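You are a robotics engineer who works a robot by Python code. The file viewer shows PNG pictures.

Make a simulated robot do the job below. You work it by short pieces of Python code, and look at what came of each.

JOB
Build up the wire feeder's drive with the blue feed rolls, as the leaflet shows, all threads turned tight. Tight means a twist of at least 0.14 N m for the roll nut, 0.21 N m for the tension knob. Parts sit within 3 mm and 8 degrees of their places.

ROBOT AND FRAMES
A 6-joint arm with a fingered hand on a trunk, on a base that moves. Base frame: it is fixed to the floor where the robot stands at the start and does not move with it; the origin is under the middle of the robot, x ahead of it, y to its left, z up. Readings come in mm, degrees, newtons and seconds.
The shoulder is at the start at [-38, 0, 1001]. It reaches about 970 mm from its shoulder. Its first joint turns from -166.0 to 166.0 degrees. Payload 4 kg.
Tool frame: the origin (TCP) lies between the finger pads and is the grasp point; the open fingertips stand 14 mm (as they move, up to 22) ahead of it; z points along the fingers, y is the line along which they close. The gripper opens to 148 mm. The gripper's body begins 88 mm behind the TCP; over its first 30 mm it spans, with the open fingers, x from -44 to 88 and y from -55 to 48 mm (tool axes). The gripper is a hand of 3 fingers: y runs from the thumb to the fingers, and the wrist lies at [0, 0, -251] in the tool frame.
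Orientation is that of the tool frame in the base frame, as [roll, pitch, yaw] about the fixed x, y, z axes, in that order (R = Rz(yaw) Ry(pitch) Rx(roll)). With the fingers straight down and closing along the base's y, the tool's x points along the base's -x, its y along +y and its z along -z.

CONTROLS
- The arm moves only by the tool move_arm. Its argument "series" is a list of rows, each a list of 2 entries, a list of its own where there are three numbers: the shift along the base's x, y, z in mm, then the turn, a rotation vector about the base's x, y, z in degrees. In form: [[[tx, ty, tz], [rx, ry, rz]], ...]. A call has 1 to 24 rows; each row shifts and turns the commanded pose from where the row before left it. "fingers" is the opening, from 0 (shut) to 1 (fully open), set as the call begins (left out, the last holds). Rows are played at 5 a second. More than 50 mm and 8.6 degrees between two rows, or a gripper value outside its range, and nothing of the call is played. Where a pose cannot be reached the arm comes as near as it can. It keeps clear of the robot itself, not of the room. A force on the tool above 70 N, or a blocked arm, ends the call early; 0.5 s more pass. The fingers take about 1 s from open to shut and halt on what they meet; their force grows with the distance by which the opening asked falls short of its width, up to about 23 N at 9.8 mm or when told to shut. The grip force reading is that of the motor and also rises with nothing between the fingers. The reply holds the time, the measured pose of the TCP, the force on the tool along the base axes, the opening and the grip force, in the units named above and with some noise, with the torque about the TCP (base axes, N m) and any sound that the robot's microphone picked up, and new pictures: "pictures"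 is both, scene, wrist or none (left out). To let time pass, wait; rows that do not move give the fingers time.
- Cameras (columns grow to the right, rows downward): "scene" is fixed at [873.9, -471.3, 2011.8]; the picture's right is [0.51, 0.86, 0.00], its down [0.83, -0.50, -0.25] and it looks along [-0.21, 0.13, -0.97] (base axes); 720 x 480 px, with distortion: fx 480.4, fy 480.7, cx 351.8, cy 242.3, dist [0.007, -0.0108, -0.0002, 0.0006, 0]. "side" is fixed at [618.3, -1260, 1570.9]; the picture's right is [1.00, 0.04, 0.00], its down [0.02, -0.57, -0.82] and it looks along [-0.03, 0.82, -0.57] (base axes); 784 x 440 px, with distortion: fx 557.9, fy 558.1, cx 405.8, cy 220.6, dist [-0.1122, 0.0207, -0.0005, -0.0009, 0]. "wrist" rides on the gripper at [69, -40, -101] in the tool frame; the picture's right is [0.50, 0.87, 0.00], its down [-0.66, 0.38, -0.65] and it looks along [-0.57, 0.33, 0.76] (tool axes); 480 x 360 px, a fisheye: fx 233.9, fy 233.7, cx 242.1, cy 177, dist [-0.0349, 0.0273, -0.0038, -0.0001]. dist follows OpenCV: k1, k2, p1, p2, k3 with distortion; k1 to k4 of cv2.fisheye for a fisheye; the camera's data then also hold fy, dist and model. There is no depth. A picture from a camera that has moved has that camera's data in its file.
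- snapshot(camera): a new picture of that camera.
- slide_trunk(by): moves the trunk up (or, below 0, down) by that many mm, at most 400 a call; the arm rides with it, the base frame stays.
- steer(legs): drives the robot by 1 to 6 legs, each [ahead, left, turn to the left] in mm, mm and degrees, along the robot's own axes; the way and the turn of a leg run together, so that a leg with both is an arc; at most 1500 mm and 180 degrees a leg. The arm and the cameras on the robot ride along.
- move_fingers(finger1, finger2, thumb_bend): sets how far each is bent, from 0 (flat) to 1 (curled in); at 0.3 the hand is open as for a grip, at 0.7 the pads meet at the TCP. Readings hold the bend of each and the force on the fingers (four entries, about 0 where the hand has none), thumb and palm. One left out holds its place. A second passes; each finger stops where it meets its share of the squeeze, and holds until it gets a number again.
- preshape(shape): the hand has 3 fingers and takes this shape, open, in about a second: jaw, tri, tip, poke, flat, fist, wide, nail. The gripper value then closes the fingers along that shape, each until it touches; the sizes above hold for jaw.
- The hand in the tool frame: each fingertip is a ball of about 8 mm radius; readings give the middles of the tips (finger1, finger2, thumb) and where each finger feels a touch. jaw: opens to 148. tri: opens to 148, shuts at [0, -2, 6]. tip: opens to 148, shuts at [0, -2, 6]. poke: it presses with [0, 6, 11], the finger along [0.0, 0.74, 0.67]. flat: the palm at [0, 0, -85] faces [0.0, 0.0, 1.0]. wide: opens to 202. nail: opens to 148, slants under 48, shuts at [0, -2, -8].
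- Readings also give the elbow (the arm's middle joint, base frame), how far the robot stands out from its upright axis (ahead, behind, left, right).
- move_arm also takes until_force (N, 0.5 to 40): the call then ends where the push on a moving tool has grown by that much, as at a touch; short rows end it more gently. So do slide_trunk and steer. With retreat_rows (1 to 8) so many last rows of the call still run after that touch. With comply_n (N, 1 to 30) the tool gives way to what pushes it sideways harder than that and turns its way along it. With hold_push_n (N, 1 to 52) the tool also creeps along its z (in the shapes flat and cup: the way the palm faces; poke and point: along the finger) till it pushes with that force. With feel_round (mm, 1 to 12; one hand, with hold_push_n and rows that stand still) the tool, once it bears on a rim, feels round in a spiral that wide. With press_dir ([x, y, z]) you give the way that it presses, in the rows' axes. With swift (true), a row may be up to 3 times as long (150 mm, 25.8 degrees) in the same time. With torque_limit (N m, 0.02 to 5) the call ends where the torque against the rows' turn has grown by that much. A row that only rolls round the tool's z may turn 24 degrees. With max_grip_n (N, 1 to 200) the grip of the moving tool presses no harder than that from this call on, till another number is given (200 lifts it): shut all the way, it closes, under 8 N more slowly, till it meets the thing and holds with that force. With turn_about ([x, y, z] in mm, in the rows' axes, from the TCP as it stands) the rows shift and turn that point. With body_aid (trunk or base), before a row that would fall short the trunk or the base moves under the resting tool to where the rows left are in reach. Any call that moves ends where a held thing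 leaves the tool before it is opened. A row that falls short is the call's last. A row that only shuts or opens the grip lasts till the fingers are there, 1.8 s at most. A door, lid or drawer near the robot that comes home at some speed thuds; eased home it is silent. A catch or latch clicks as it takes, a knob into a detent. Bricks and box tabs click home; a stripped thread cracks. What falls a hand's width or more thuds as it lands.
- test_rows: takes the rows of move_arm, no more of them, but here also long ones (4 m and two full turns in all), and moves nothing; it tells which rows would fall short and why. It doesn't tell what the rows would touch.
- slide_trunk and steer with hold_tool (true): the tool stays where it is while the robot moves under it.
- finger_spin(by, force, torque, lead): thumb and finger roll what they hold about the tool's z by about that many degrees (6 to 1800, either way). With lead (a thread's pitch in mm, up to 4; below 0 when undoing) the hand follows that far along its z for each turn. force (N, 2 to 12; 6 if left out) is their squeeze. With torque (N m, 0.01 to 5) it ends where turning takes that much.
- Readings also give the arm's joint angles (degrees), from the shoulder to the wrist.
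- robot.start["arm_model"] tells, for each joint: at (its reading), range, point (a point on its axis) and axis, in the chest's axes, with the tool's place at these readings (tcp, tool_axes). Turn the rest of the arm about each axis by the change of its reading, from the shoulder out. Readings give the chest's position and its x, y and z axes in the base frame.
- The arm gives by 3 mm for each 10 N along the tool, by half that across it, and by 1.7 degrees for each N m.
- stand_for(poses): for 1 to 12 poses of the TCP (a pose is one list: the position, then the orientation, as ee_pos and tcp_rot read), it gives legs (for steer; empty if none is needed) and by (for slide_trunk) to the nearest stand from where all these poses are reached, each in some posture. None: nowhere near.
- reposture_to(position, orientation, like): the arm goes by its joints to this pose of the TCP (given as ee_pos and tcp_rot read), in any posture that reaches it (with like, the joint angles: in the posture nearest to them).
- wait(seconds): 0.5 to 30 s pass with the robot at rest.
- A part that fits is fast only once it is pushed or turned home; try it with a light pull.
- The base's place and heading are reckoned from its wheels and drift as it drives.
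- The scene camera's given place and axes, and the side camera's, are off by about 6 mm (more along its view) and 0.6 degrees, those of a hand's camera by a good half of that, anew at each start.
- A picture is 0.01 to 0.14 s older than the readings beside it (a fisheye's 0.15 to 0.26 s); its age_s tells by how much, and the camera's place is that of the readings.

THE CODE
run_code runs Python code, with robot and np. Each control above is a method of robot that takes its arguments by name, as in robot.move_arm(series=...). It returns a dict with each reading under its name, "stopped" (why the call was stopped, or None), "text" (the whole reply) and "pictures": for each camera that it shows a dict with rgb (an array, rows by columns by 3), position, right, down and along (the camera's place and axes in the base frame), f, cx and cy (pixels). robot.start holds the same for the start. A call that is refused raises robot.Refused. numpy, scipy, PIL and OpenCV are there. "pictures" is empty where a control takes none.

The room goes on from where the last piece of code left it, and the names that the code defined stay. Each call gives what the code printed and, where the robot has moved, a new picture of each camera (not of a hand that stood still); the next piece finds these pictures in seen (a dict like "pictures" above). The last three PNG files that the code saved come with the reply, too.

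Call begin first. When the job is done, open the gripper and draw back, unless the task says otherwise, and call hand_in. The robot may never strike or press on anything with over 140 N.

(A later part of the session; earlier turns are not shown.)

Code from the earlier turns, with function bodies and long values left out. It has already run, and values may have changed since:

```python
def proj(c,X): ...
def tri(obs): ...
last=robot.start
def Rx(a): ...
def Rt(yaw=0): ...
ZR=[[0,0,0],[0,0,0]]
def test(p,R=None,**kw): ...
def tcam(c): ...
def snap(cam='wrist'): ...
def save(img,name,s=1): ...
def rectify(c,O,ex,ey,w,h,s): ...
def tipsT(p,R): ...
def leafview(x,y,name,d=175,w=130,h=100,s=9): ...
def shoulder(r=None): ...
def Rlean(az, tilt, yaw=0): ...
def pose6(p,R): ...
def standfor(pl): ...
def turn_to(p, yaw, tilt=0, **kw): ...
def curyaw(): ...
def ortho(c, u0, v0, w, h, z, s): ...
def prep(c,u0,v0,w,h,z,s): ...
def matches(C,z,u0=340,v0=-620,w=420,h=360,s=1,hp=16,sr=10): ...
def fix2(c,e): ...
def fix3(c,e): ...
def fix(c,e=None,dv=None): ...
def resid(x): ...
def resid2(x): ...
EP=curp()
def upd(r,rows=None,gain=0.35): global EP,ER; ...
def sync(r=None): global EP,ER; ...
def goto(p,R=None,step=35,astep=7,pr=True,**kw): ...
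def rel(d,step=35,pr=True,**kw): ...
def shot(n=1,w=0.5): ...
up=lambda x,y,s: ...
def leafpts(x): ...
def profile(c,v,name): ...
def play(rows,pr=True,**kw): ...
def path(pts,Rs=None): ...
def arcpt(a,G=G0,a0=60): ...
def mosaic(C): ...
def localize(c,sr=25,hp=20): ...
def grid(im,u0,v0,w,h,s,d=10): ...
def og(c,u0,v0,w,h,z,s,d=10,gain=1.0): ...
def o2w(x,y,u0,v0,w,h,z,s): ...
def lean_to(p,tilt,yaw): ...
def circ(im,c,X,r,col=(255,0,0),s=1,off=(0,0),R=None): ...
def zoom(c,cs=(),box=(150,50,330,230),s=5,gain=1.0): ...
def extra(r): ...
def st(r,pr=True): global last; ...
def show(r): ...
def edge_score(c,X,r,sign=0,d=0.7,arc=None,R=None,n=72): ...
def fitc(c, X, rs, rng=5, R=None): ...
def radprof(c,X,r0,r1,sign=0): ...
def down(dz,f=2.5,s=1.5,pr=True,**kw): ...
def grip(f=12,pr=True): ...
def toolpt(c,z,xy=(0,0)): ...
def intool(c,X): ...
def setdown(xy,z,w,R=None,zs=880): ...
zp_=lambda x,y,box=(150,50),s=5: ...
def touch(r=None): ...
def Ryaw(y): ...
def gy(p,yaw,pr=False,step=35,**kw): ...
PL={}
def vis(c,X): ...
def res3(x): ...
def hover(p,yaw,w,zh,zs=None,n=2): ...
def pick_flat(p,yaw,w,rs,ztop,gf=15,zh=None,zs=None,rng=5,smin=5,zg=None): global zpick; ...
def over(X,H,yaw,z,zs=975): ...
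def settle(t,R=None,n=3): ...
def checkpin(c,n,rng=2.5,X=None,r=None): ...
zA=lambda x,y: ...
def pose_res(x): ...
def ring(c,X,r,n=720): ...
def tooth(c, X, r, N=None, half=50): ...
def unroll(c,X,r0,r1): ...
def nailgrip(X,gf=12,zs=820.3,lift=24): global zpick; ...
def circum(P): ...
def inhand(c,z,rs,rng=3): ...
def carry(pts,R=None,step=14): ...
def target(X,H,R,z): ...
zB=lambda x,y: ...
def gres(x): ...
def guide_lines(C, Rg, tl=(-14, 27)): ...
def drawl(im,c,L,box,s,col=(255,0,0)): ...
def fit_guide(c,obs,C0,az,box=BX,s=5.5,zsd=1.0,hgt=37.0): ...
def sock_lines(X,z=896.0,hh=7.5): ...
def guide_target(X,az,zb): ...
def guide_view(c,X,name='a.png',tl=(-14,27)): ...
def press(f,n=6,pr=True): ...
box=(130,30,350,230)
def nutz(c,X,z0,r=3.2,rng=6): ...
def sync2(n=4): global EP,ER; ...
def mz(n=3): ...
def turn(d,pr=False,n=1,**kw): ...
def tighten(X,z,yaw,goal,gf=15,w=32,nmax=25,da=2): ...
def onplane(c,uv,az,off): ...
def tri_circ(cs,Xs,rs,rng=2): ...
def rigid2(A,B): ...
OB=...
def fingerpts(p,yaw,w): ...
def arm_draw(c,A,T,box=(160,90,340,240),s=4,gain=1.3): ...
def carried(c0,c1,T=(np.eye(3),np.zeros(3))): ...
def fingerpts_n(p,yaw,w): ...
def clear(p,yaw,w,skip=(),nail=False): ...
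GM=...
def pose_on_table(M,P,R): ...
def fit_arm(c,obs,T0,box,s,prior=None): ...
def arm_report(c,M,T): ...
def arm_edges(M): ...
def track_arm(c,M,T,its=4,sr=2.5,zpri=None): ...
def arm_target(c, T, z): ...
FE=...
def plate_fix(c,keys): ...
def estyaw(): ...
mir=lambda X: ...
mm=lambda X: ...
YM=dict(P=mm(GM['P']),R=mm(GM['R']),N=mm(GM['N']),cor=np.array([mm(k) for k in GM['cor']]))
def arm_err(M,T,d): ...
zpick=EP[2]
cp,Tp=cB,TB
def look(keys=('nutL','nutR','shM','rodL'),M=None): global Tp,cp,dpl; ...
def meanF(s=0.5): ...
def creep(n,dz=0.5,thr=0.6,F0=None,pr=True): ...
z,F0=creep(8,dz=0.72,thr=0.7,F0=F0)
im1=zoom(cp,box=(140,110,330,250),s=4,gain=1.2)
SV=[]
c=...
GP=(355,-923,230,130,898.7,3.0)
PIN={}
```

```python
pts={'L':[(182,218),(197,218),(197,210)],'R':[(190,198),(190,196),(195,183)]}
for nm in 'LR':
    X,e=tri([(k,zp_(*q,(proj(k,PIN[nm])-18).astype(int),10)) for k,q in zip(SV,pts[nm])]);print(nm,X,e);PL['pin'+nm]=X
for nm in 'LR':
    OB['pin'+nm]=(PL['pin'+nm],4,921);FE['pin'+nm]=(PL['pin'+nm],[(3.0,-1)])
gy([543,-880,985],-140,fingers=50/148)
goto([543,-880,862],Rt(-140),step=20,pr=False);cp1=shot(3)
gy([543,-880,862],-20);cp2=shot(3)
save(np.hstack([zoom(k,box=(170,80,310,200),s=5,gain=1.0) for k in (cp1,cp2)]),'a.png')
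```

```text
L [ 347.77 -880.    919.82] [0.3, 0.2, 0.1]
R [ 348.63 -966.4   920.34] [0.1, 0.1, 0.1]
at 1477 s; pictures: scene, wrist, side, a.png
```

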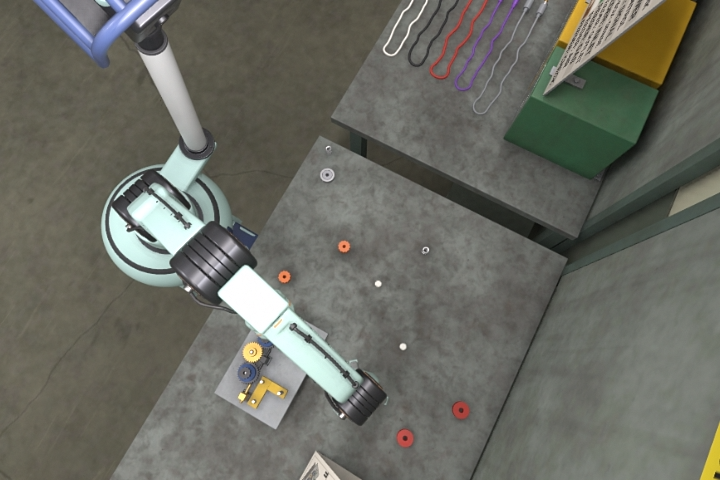

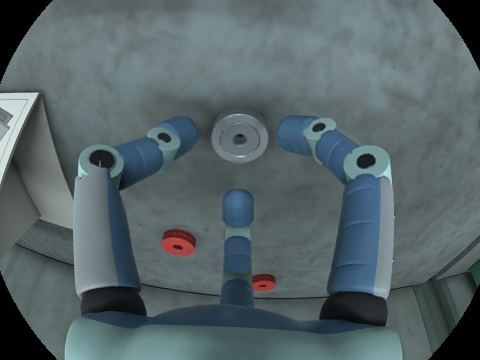

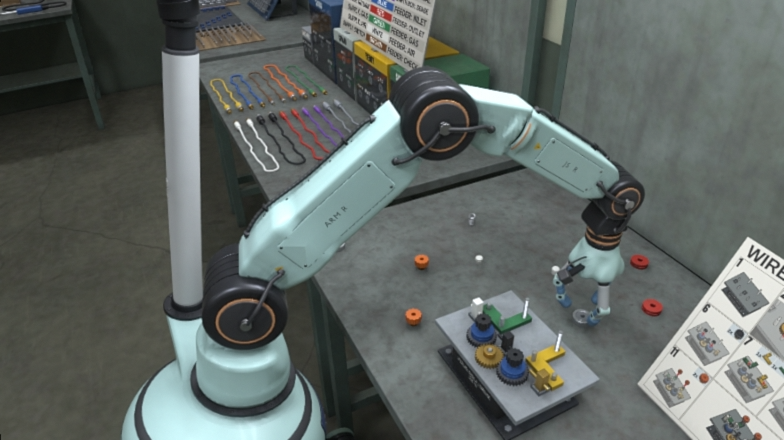

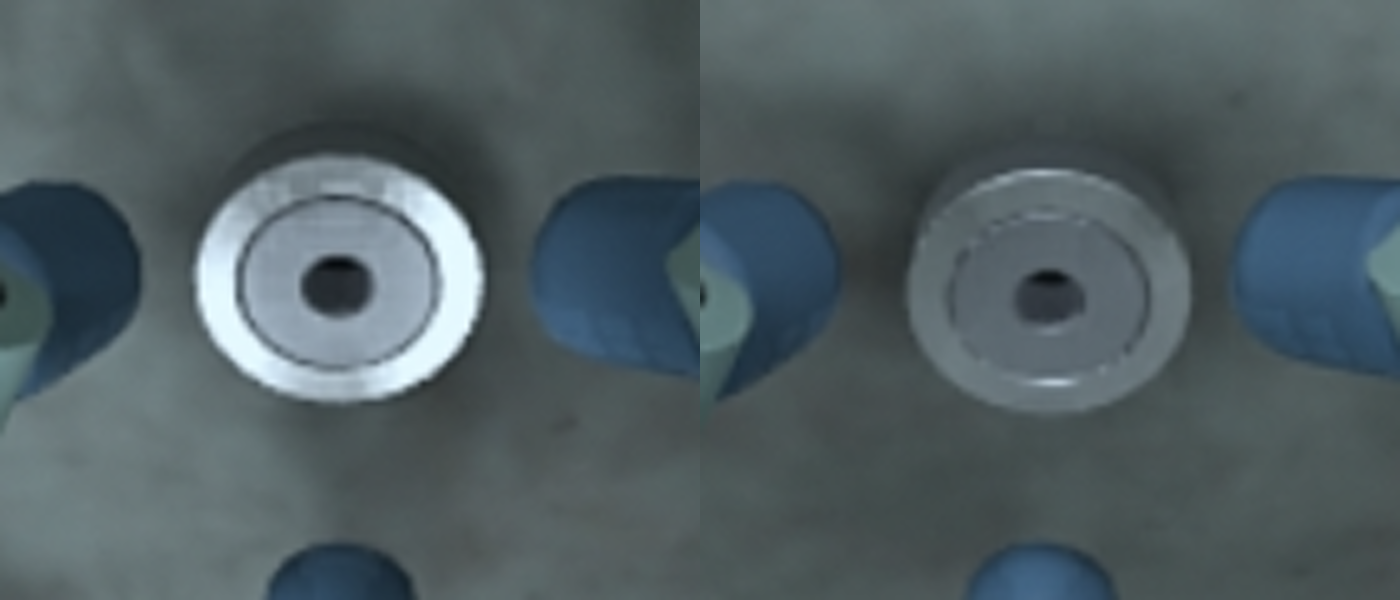

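```python
Xp,e=tri([(cp1,zp_(337,287,(170,80),5)),(cp2,zp_(1049-700,298,(170,80),5))]);print(Xp,e)
for k in (cp1,cp2):
    Xk,s=fitc(k,Xp,[(4.7,1),(19,-1)],rng=2);print(Xk,s,radprof(k,Xk,2,7),radprof(k,Xk,10,22))
for nm in 'LR':
  for z in (914.5,920,926):
    print(nm,z,[(yaw,clear(np.r_[PL['pin'+nm][:2],z],yaw,43,skip=('pin'+nm,))[0]) for yaw in range(-70,11,10)])
```

```text
[ 543.35 -878.58  833.02] [0.1, 0.1]
[ 543.35 -878.41  833.02] 24.45 [(np.float64(4.7), np.float32(10.4))] [(np.float64(13.6), np.float32(10.1)), (np.float64(18.6), np.float32(11.6))]
[ 543.52 -878.83  833.02] 14.82 [(np.float64(4.3), np.float32(6.8))] [(np.float64(13.4), np.float32(4.1)), (np.float64(18.7), np.float32(6.7))]
L 914.5 [(-70, (-9.0, 'nutL')), (-60, (-8.1, 'rollL')), (-50, (-7.1, 'gL')), (-40, (-9.8, 'gL')), (-30, (-10.6, 'rodL')), (-20, (-9.8, 'gM')), (-10, (-7.6, 'gM')), (0, (-7.3, 'rollL')), (10, (-8.5, 'rollL'))]
L 920 [(-70, (-9.0, 'nutL')), (-60, (-5.0, 'rollL')), (-50, (-4.8, 'gL')), (-40, (-7.6, 'gL')), (-30, (-10.2, 'rodL')), (-20, (-8.9, 'gM')), (-10, (-5.7, 'gM')), (0, (-4.6, 'rollL')), (10, (-7.8, 'nutL'))]
L 926 [(-70, (-9.0, 'nutL')), (-60, (-2.5, 'nutL')), (-50, (-1.6, 'gL')), (-40, (-4.3, 'rodL')), (-30, (-8.7, 'rodL')), (-20, (-5.3, 'gM')), (-10, (-2.7, 'gM')), (0, (-1.3, 'nutL')), (10, (-7.8, 'nutL'))]
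R 914.5 [(-70, (-8.5, 'rollR')), (-60, (-7.5, 'rollR')), (-50, (-7.1, 'tubeR0')), (-40, (-9.8, 'gM')), (-30, (-10.4, 'rodR')), (-20, (-9.8, 'gR')), (-10, (-7.4, 'tubeM6')), (0, (-7.6, 'rollR')), (10, (-8.5, 'rollR'))]
R 920 [(-70, (-8.2, 'nutR')), (-60, (-4.7, 'rollR')), (-50, (-5.0, 'gM')), (-40, (-8.5, 'gM')), (-30, (-10.2, 'rodR')), (-20, (-7.6, 'gR')), (-10, (-4.9, 'gR')), (0, (-4.7, 'rollR')), (10, (-8.3, 'nutR'))]
R 926 [(-70, (-8.2, 'nutR')), (-60, (-1.7, 'nutR')), (-50, (-2.1, 'gM')), (-40, (-5.0, 'gM')), (-30, (-9.1, 'rodR')), (-20, (-5.0, 'rodR')), (-10, (-1.6, 'gR')), (0, (-1.8, 'nutR')), (10, (-8.3, 'nutR'))]
at 1477 s; pictures: none, as the robot has not moved
```

```python
best={}
for nm in 'LR':
    b=max((clear(np.r_[PL['pin'+nm][:2],928.5],yaw,41,skip=('pin'+nm,))[0][0],yaw) for yaw in range(-70,11,1));best[nm]=b[1];print(nm,b,clear(np.r_[PL['pin'+nm][:2],928.5],b[1],41,skip=('pin'+nm,)))
RP=[(4.5,1),(18.65,0)]
yw=best['R']
H=pick_flat([543.4,-878.6],yw,50,RP,832.6,gf=13,zh=853)
if H is not None:
    t=target(PL['pinR'],H,Rt(yw),956)
    ok=carry([[EP[0],EP[1],980],[t[0],t[1],980],t],Rt(yw),step=16)
    c=shot(3);print(touch(),last['finger forces'])
    H,Xh=inhand(c,zpick-832.6,RP)
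    d=plate_fix(c,['nutL','nutR','shM','pinL'])
    save(zoom(c,[(Xh,18.65),(Xh,4.5),(PL['pinR'],3.7,(0,255,0))],box=box,s=4,gain=1.2),'b.png')
```

```text
L (1.4, -53) [(1.4, 'gL'), (1.7, 'nutL'), (4.3, 'rollL')]
R (1.7, -6) [(1.7, 'gR'), (1.8, 'nutR'), (4.3, 'rollR')]
found [ 543.48 -879.73  832.6 ] 15.86
t1482 P [ 542.9 -878.6  835.3] E [ 543.5 -879.4  835.3] F [-0.8  0.8  1.1] M [ 0.01 -0.01  0.01] w 50.3 ff [1.1, 0.7, 0.1, 0.0, 0.0, 0.1] ["stopped in row 6: the force on the tool changed by as much as was asked; the commanded pose now lies on the row's line, as far along as the tool got"]
grip w 32.7 g 13.3 ff [12.1, 11.8, 0.2, 0.0, 12.0, 0.0] tips [[20.8, 11.3, 6.0], [-20.0, 12.0, 4.2], [-0.2, -23.8, 6.0]] F [ 0.1  0.2 -0. ]
zpick 835.8 in hand [ 0.29 -0.41  3.15] 12.6 [12.1, 11.8, 0.0, 0.1, 12.0, 0.0] [[20.8, 11.3, 6.0], [-20.0, 12.0, 4.2], [-0.2, -23.8, 6.0]] ['touch: [[16.1, 7.9, 5.7], [-16.0, 9.9, 6.0], [-1.1, -18.7, 5.5]]']
['touch: [[16.2, 9.4, 6.5], [-15.8, 10.7, 6.2], [-0.7, -19.5, 5.4]]'] [11.8, 11.7, 0.0, 0.0, 11.8, 0.0]
in hand [-0.1  -0.08  3.15] score 13.1 tips centre [-0.7   0.41] 24.218042877579563
nutL [0.63 1.05] 9.29
nutR [0.72 0.33] 4.55
shM [0.47 0.41] 14.11
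pinL [-2.59  2.51] 2.93
at 1494 s; pictures: scene, wrist, side, a.png, b.png
```

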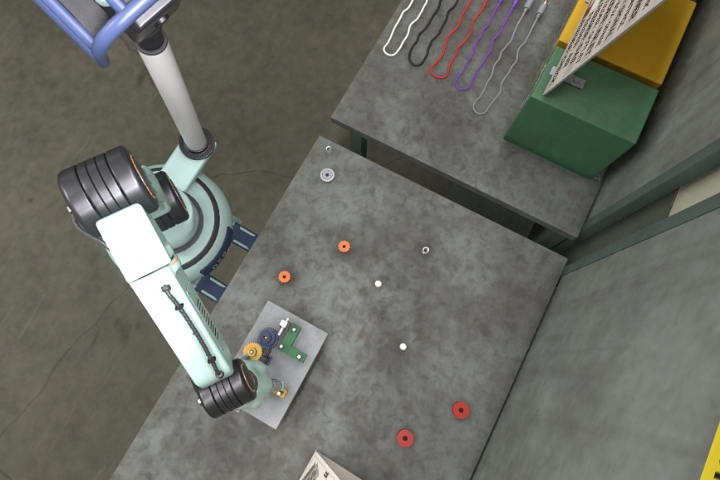

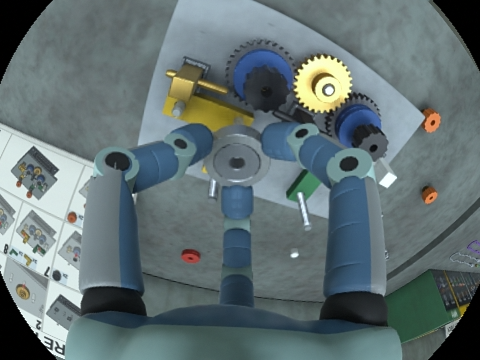

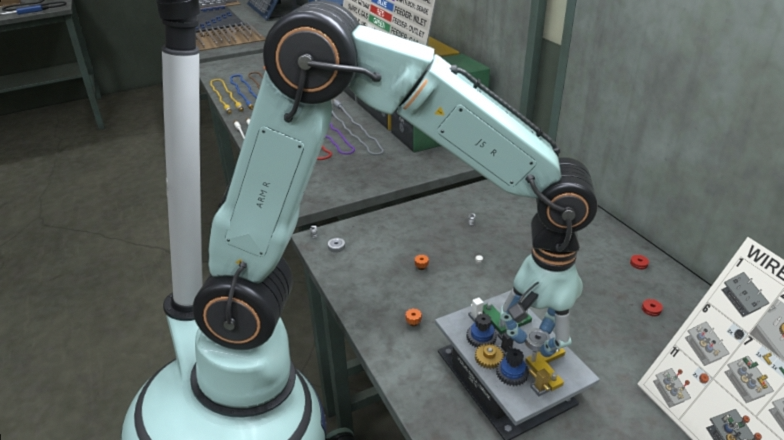

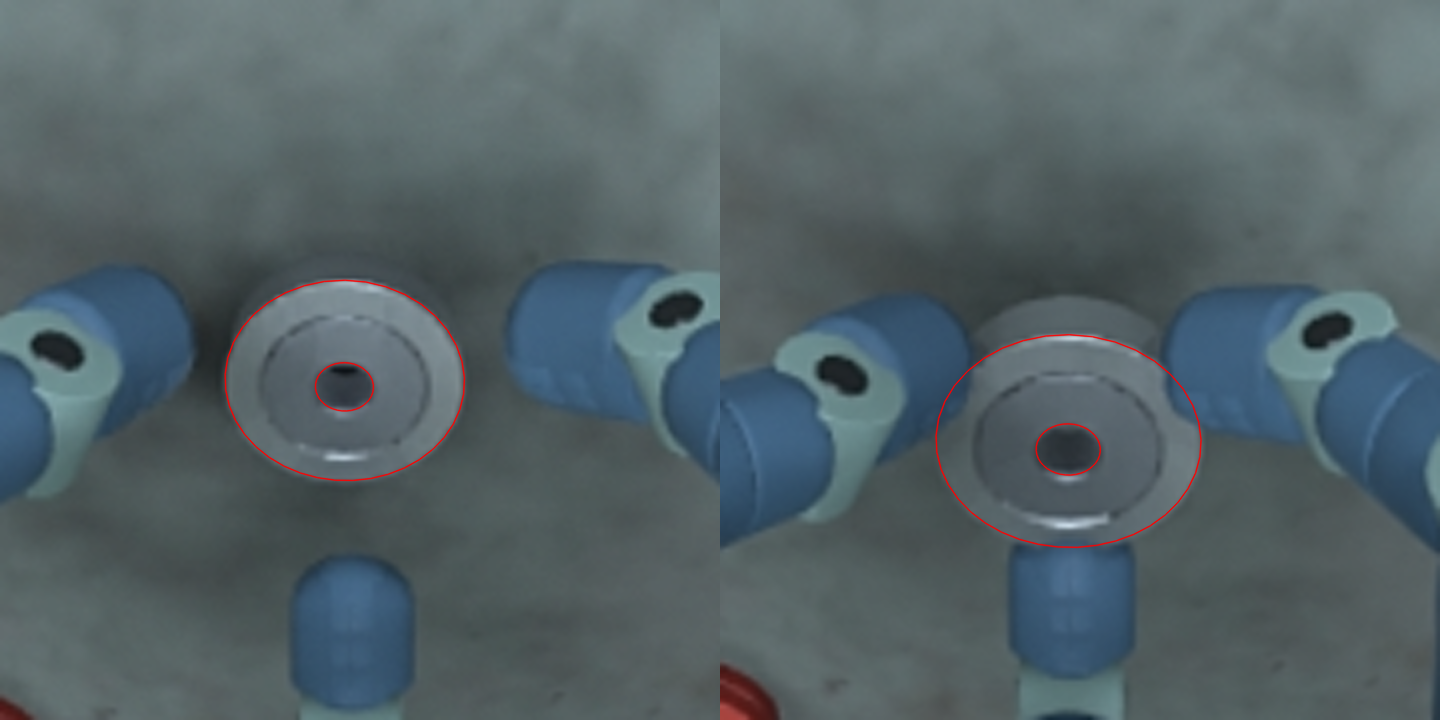

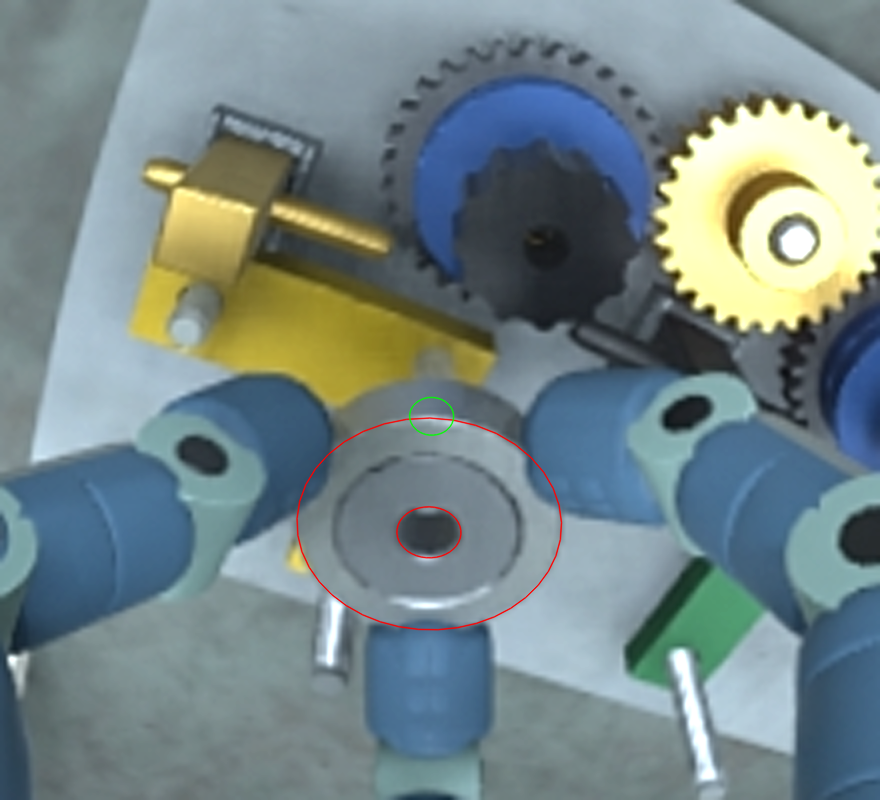

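```python
def pfix(c,keys=('nutL','nutR','shM'),smin=4.5):
    D=[]
    for k in keys:
        X,rs=FE[k];uv=proj(c,X)
        if not(5<uv[0]<475 and 5<uv[1]<355): continue
        Xf,s=fitc(c,X,rs,rng=2.4)
        if s>smin: D.append((Xf-X)[:2])
    return np.median(D,0),len(D)
def align(X,zt,rs,z,yaw,keys=('nutL','nutR','shM'),tol=0.3,n=4,dz=1.0):
    # zt: tool z of the part's top; ends at TCP height z
    goto([EP[0],EP[1],z+dz*2+1.5],Rt(yaw),step=6,pr=False);rel([0,0,-1.5],pr=False)
    for i in range(n):
        c=shot(3);d,m=pfix(c,keys);Xh,s=fitc(c,toolpt(c,zt,H[:2]),rs,rng=1.7);e=X[:2]+d-Xh[:2]
        print(i,'z',round(EP[2],1),'d',d,m,'hand',intool(c,Xh),round(s,1),'err',e)
        if np.linalg.norm(e)<tol or i==n-1: break
        rel(np.r_[e*0.85,-dz if i<2 else 0],pr=False)
    return c,e
c,e=align(PL['pinR'],zpick-832.6,RP,938,yw)
goto([EP[0],EP[1],937.5],pr=False)
z,F0=creep(13,dz=0.7,thr=1.0);print(EP,touch())
c=shot(2);save(zoom(c,[(PL['pinR'],3.7,(0,255,0))],box=box,s=4,gain=1.2),'a.png')
```

```text
0 z 939.6 d [0.08 0.  ] 3 hand [-0.05 -0.42  3.15] 12.9 err [-0.16  0.34]
1 z 938.5 d [0.25 0.08] 2 hand [ 0.19 -0.49  3.15] 13.0 err [0.44 0.21]
2 z 937.4 d [0.55 0.17] 3 hand [ 0.12 -0.43  3.15] 13.1 err [0.37 0.16]
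3 z 937.6 d [0.08 0.08] 3 hand [ 0.04 -0.43  3.15] 12.9 err [-0.77 -0.36]
free [[-0.5, -0.1, -0.1], [0.1, -0.1, 0.3], [-0.1, -0.1, 0.1], [0.1, 0.2, 0.1], [-0.4, -0.0, 0.2], [-0.3, -0.0, 0.8], [-0.8, 0.3, -0.3], [-0.4, -0.4, -0.2], [-0.1, 0.1, -0.1], [-0.6, 0.5, 0.3], [0.0, 0.0, -0.3], [0.0, 0.2, 0.3], [0.2, 0.6, -0.1]]
[ 349.4  -965.79  929.17] ['touch: [[17.2, 7.7, 6.2], [-15.7, 10.1, 5.6], [-0.4, -18.5, 5.5]]']
at 1514 s; pictures: scene, wrist, side, a.png
```

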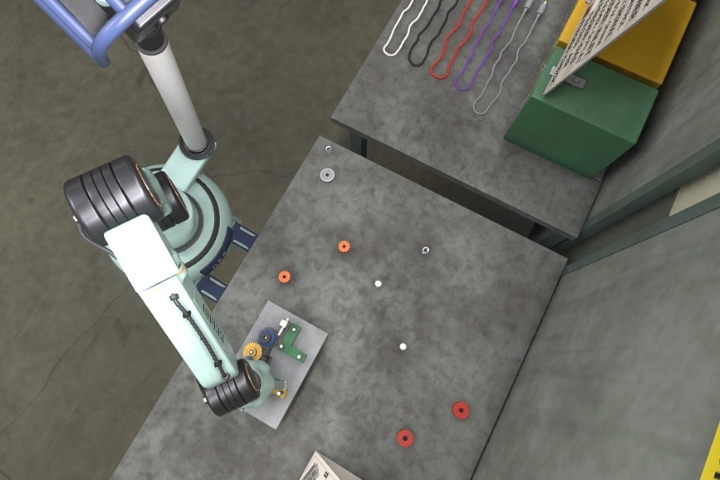

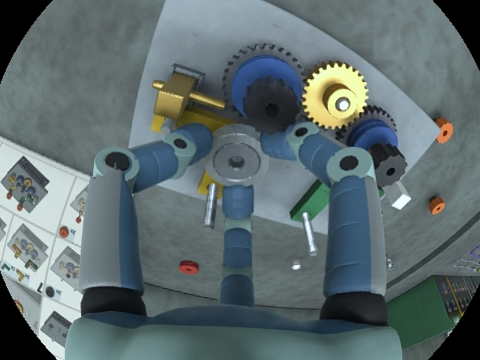

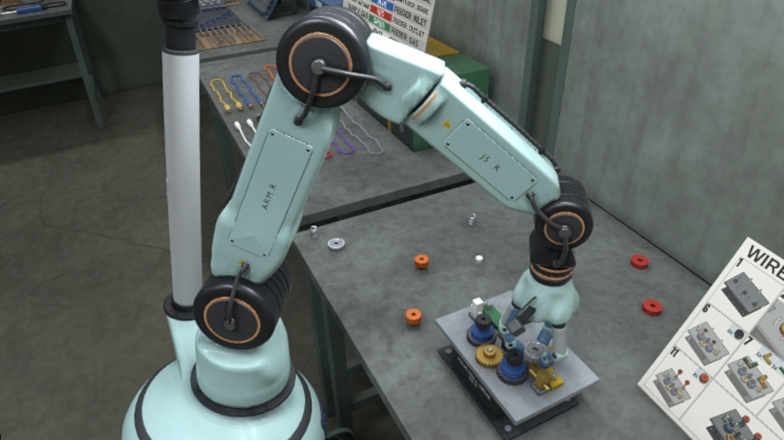

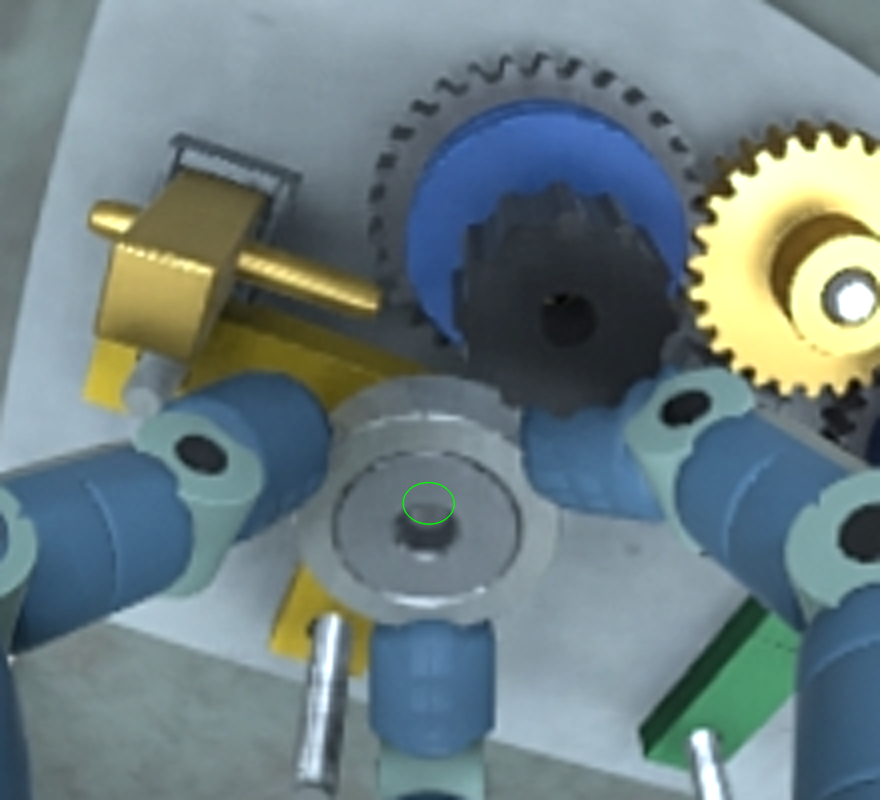

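```python
r=play([ZR]*3,fingers=41/148);print(extra(r))
rel([0,0,8],step=2,pr=False,until_force=3)
rel([0,0,25],step=8,pr=False)
c=shot(3);d,m=pfix(c)
for z in (909,911,913): print(z,fitc(c,np.r_[PL['pinR'][:2]+d,z],[(18.65,0),(13.5,0)],rng=2.4),PL['pinR'][:2]+d)
save(zoom(c,[(PL['pinR']+np.r_[d,0],3.7,(0,255,0)),(np.r_[PL['pinR'][:2]+d,911],18.65)],box=box,s=4,gain=1.2),'b.png')
goto([EP[0],EP[1],985],pr=False)
yw=best['L']
gy([300,-700,985],yw,fingers=50/148)
c=hover([213,-452],yw,50,865,zs=985,n=3);print(last['joint angles'],last['stands out'])
X,s=fitc(c,[213,-452,832.6],RP,rng=9);print(X,s)
save(zoom(c,[(X,18.65),(X,4.5)],s=4),'a.png')
```

```text
t1515 P [ 348.9 -965.1  928.7] E [ 349.2 -965.6  929. ] F [-0.1 -0.1 -0.4] M [0.02 0.02 0.03] w 41.5 ff [0.1, 0.1, 0.1, 0.0, 0.0, 0.0] 
[]
909 (array([ 349.98, -965.6 ,  909.  ]), np.float32(13.47)) [ 349.1  -965.85]
911 (array([ 349.1 , -965.93,  911.  ]), np.float32(14.49)) [ 349.1  -965.85]
913 (array([ 348.22, -966.32,  913.  ]), np.float32(14.91)) [ 349.1  -965.85]
[-52.6, 11.2, 0.0, 125.2, -14.0, 37.7, 27.2] [280.0, 313.0, 371.0, 260.0]
[ 213.63 -448.8   832.6 ] 21.1
at 1525 s; pictures: scene, wrist, side, b.png, a.png
```

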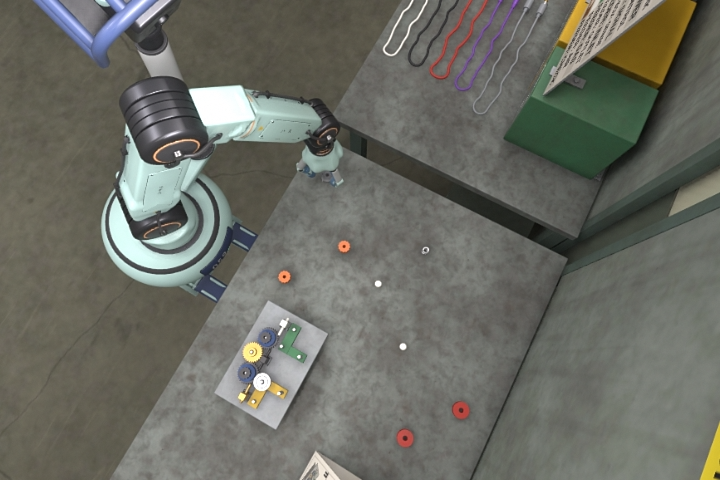

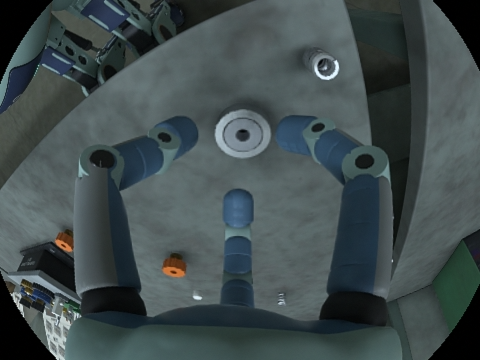

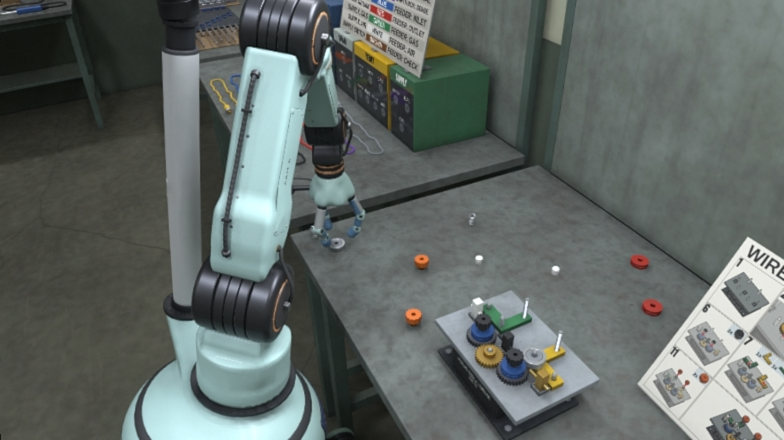

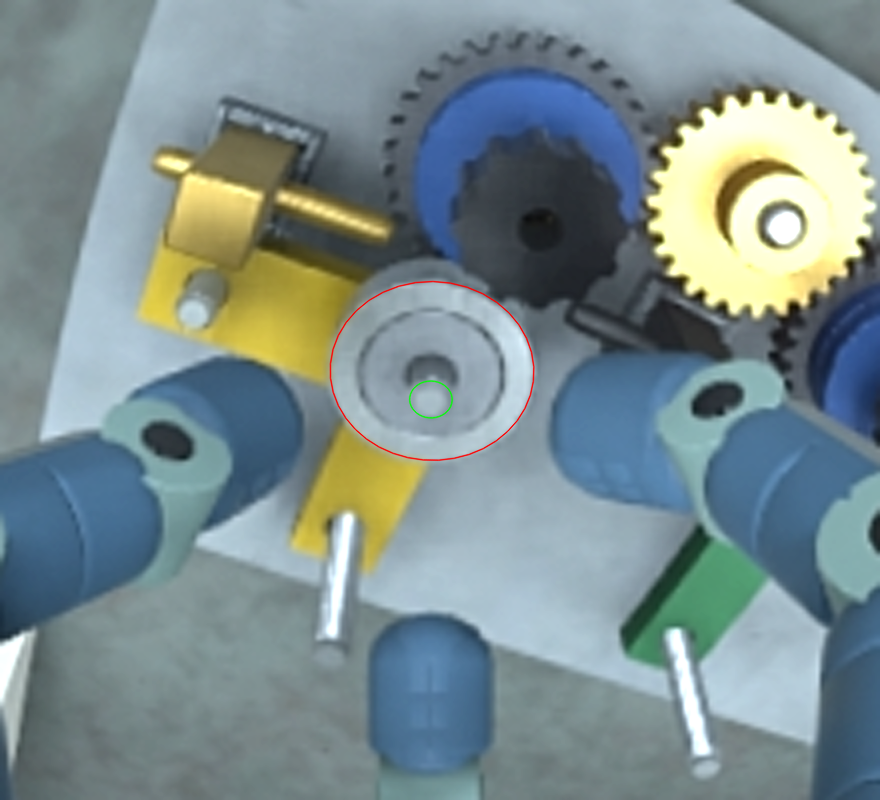

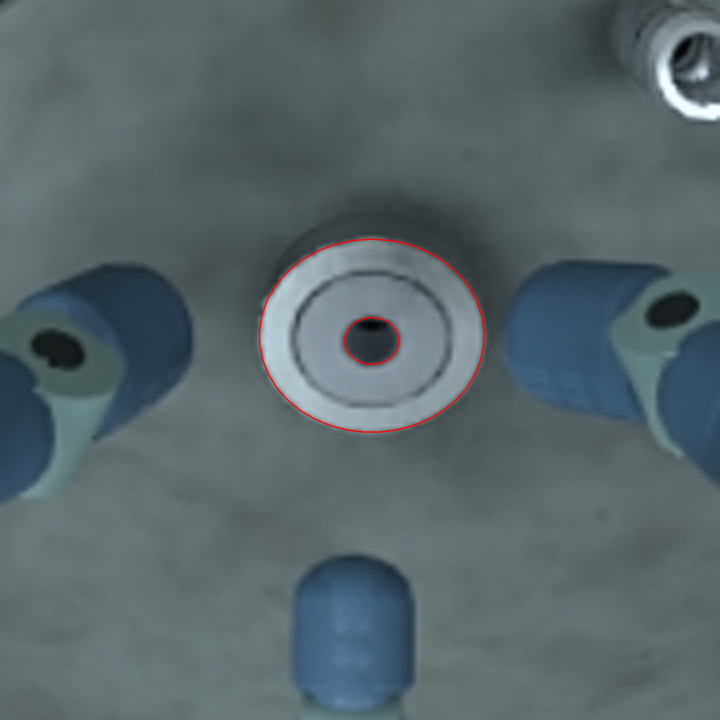

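```python
H=pick_flat(X,yw,50,RP,832.6,gf=13,zh=853)
if H is not None and np.linalg.norm(H[:2])<1.5:
    t=target(PL['pinL'],H,Rt(yw),956)
    ok=carry([[EP[0],EP[1],980],[330,-650,980],[t[0],t[1],980],t],Rt(yw),step=16)
    c=shot(3);print(touch(),last['finger forces'])
    H,Xh=inhand(c,zpick-832.6,RP)
    c,e=align(PL['pinL'],zpick-832.6,RP,938,yw,tol=0.4)
    goto([EP[0],EP[1],937.5],pr=False)
    z,F0=creep(13,dz=0.7,thr=1.0);print(EP,touch())
    c=shot(2);save(zoom(c,[(PL['pinL'],3.7,(0,255,0))],box=box,s=4,gain=1.2),'b.png')
```

```text
found [ 213.71 -449.22  832.6 ] 20.6
t1530 P [ 213.1 -448.3  835.8] E [ 214.1 -449.3  835.8] F [-0.1 -0.8  0. ] M [-0.01 -0.01  0.02] w 51.0 ff [0.4, 0.0, 0.0, 0.0, 0.1, 0.0] ["stopped in row 6: the force on the tool changed by as much as was asked; the commanded pose now lies on the row's line, as far along as the tool got"]
grip w 33.3 g 13.3 ff [11.4, 11.1, 0.0, 0.0, 11.2, 0.1] tips [[21.1, 11.9, 5.1], [-20.8, 11.8, 4.2], [-0.9, -22.8, 4.6]] F [ 0.  -0.  -0.1]
zpick 836.3 in hand [-0.67  0.6   3.72] 16.3 [11.2, 10.8, 0.0, 0.0, 11.2, 0.0] [[21.1, 11.9, 5.1], [-20.8, 11.8, 4.2], [-0.9, -22.8, 4.6]] ['touch: [[15.9, 9.5, 4.8], [-15.7, 9.0, 5.1], [0.0, -17.9, 5.0]]']
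['touch: [[16.5, 9.2, 4.9], [-15.9, 9.3, 5.1], [0.5, -18.1, 5.1]]'] [10.8, 10.5, 0.0, 0.0, 11.0, 0.1]
in hand [-0.87  0.25  3.72] score 12.0 tips centre [0.18 0.84] 23.666185871514596
0 z 939.6 d [0.6  0.04] 2 hand [-0.64  0.21  3.72] 12.5 err [ 1.4  -0.32]
1 z 938.1 d [0.72 0.42] 3 hand [-0.63  0.21  3.72] 12.1 err [0.82 0.46]
2 z 936.8 d [0.33 0.  ] 3 hand [-0.64  0.2   3.72] 12.1 err [-0.68 -0.03]
3 z 936.9 d [0.47 0.47] 3 hand [-0.71  0.16  3.72] 12.1 err [0.17 0.5 ]
free [[0.2, -0.5, 0.1], [-0.4, -0.3, -0.5], [-0.0, 0.0, -0.2], [0.3, -0.6, 0.1], [-0.3, -0.5, 0.2], [0.4, 0.3, -0.2], [-0.2, -0.2, 0.5], [-0.3, -0.3, -0.1], [0.1, -0.5, 0.0], [0.3, -0.4, 0.2], [-0.4, -0.5, 0.0], [-0.1, -0.4, -0.0], [-0.1, 0.0, 0.1]]
[ 346.8  -880.05  928.33] ['touch: [[16.0, 9.8, 5.5], [-15.9, 8.6, 4.5], [-0.2, -16.8, 4.5]]']
at 1563 s; pictures: scene, wrist, side, a.png, b.png
```

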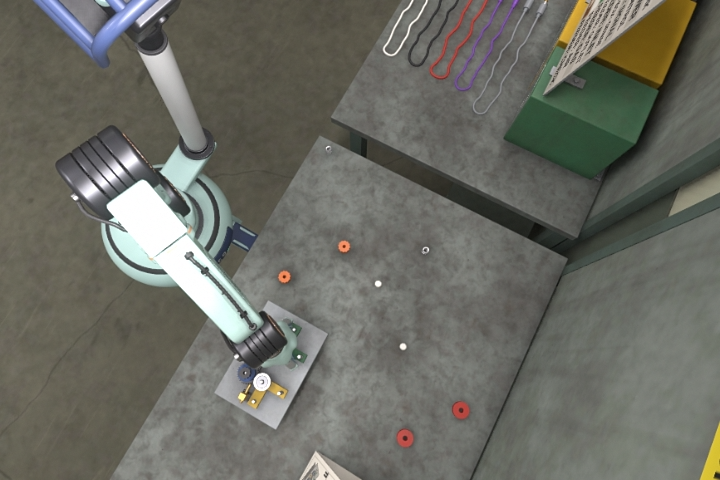

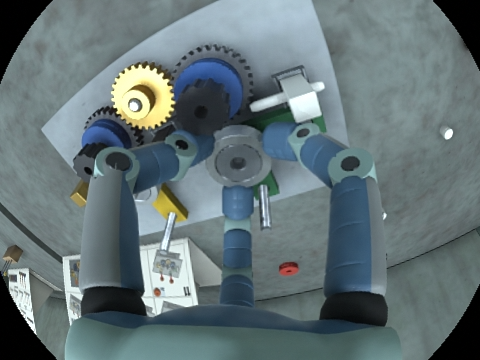

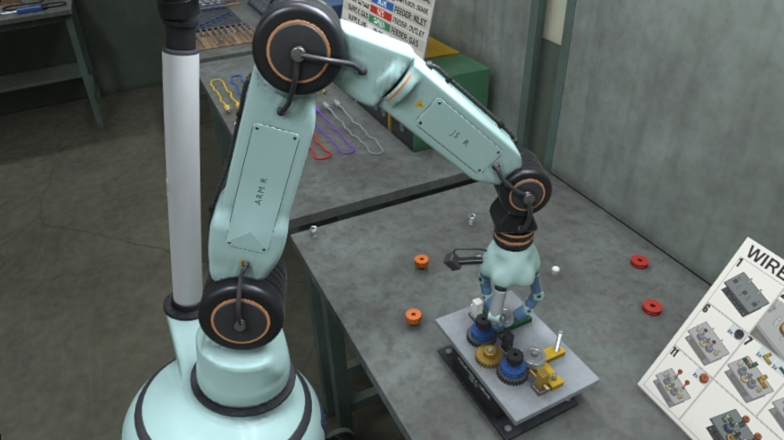

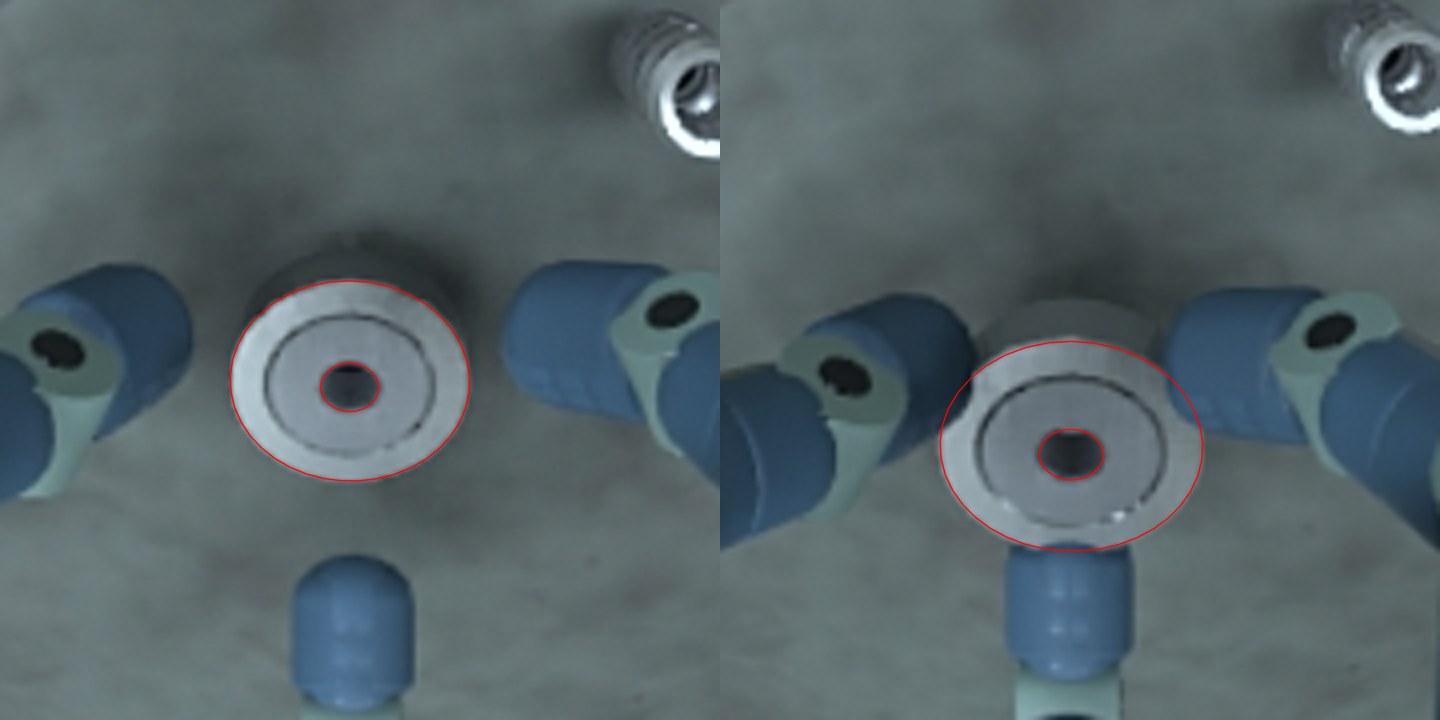

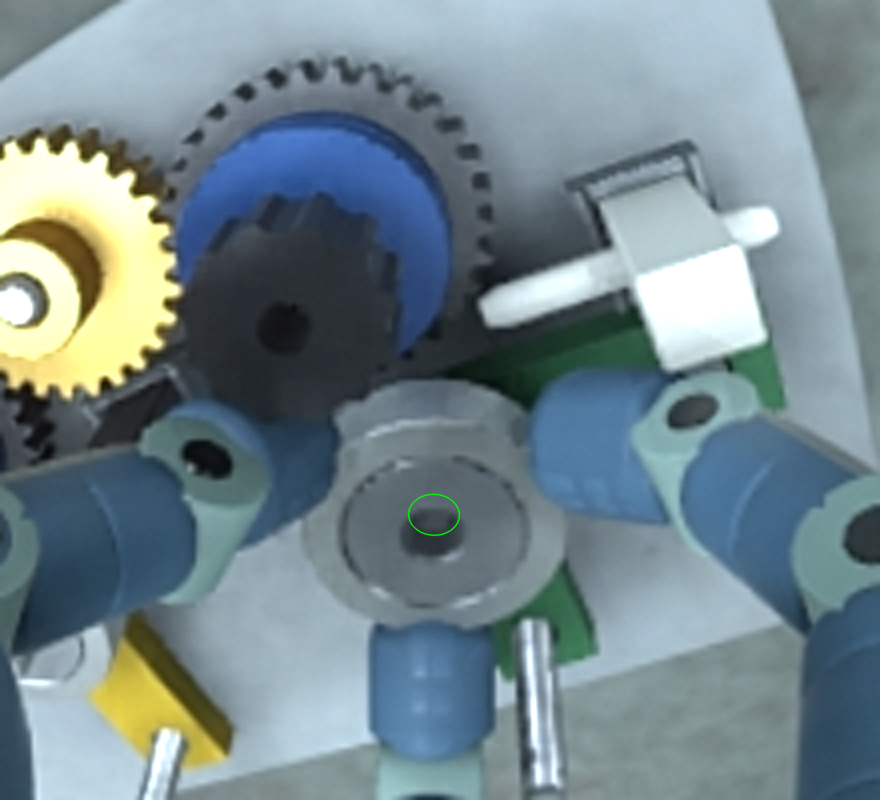

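```python
r=play([ZR]*3,fingers=41/148);print(extra(r))
rel([0,0,8],step=2,pr=False,until_force=3)
rel([0,0,25],step=8,pr=False)
c=shot(3);d,m=pfix(c)
for z in (909,911,913): print(z,fitc(c,np.r_[PL['pinL'][:2]+d,z],[(18.65,0),(13.5,0)],rng=2.4),PL['pinL'][:2]+d)
save(zoom(c,[(PL['pinL']+np.r_[d,0],3.7,(0,255,0)),(np.r_[PL['pinL'][:2]+d,911],18.65)],box=box,s=4,gain=1.2),'b.png')
cc1=hover([467,-640],-130,34,860,zs=980,n=3)
gy([467,-640,860],-10);cc2=shot(3)
save(np.hstack([zoom(k,box=(200,100,280,180),s=8,gain=0.9) for k in (cc1,cc2)]),'a.png')
```

```text
t1565 P [ 346.4 -880.2  928.4] E [ 346.7 -880.1  928.4] F [-0.1 -0.  -0.2] M [0.03 0.02 0.  ] w 41.3 ff [0.1, 0.0, 0.0, 0.0, 0.1, 0.0] 
[]
909 (array([ 349.33, -880.92,  909.  ]), np.float32(13.83)) [ 347.81 -880.67]
911 (array([ 348.44, -880.5 ,  911.  ]), np.float32(14.71)) [ 347.81 -880.67]
913 (array([ 347.48, -880.04,  913.  ]), np.float32(15.08)) [ 347.81 -880.67]
at 1577 s; pictures: scene, wrist, side, b.png, a.png
```

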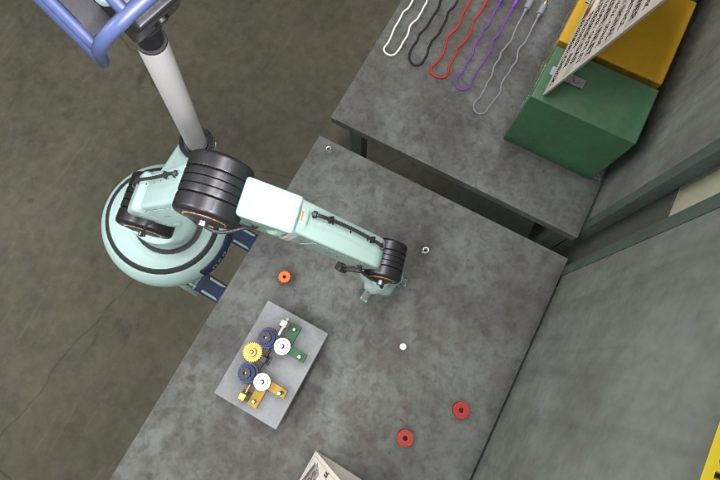

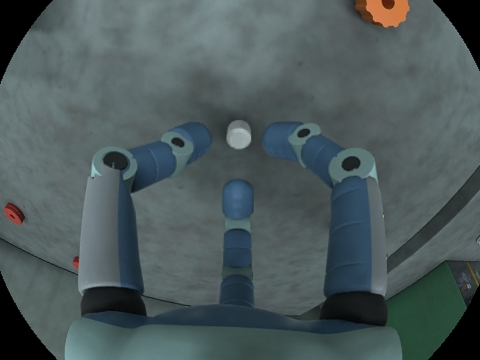

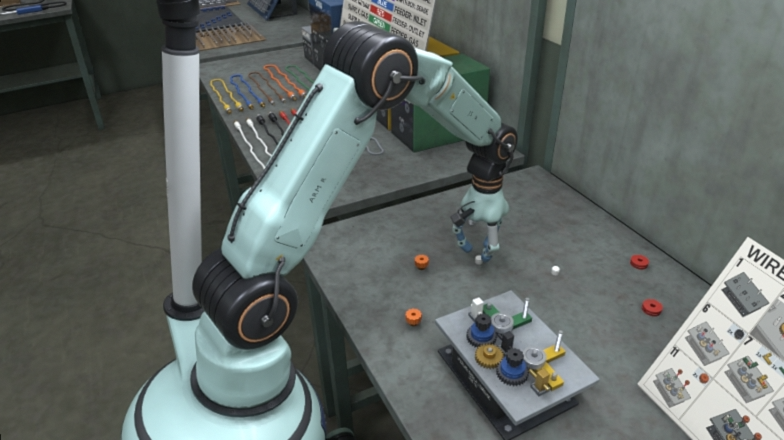

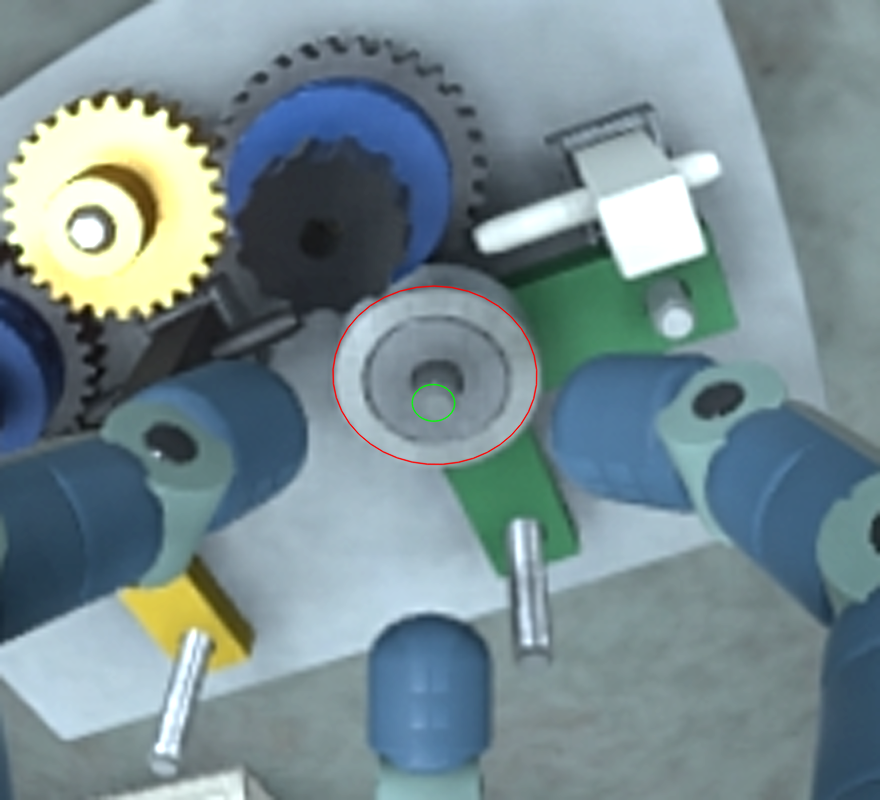

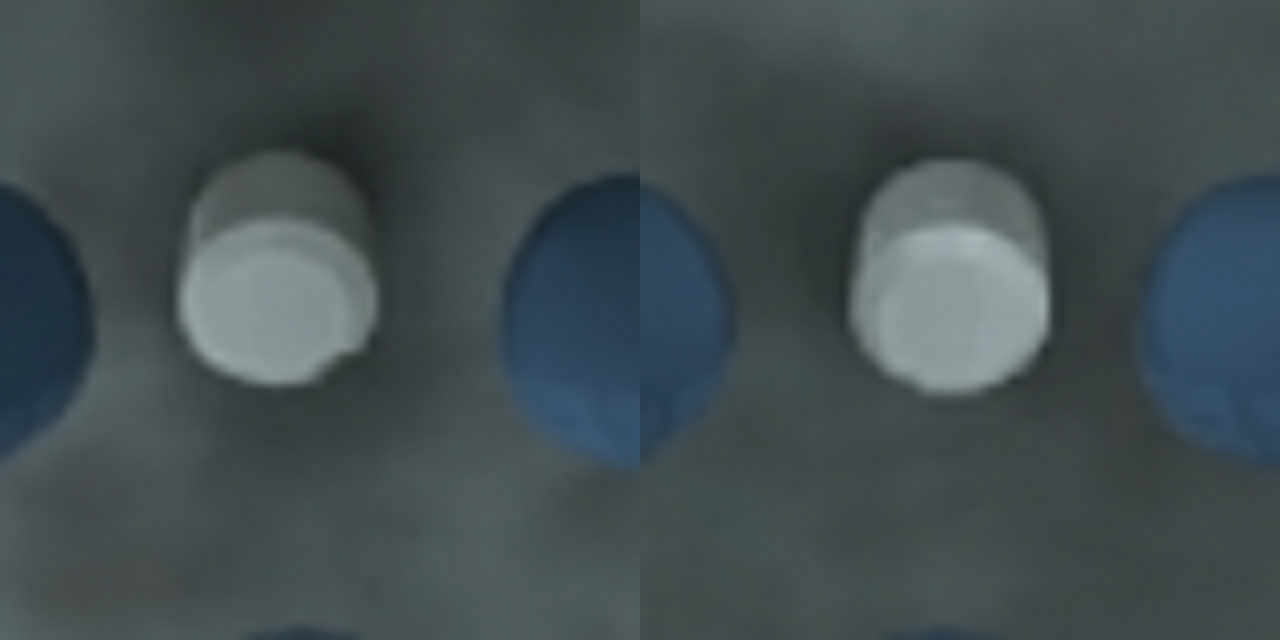

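```python
Xc,e=tri([(cc1,zp_(279,298,(200,100),8)),(cc2,zp_(310,306,(200,100),8))]);print(Xc,e)
Xt,e=tri([(cc1,zp_(277,312,(200,100),8)),(cc2,zp_(309,320,(200,100),8))]);print(Xt,e)
for k in (cc1,cc2): print(radprof(k,Xc,5,10,-1))
save(np.hstack([zoom(k,[(Xc,7.9),(Xt,6.2,(255,255,0)),(np.r_[Xc[:2],820.3],7.9,(0,255,0))],box=(200,100,280,180),s=8) for k in (cc1,cc2)]),'a.png')
for nm in 'LR':
    OB['pr'+nm]=(PL['pin'+nm],18.7,911.2)
    for z in (926.5,):
        b=sorted([(clear(np.r_[PL['pin'+nm][:2],z],yaw,22,skip=('pin'+nm,'pr'+nm))[0],yaw) for yaw in range(-70,11,2)])[-3:];print(nm,z,b)
```

```text
[ 466.17 -639.41  830.49] [0.6, 0.6]
[ 466.11 -639.43  832.72] [0.7, 0.7]
[(np.float64(8.0), np.float32(7.6))]
[(np.float64(7.9), np.float32(7.7))]
L 926.5 [((3.7, 'nutL'), -10), ((3.8, 'nutL'), -48), ((4.0, 'rodL'), -46)]
R 926.5 [((3.6, 'gM'), -46), ((3.9, 'gM'), -48), ((4.3, 'rodR'), -12)]
at 1577 s; pictures: a.png
```

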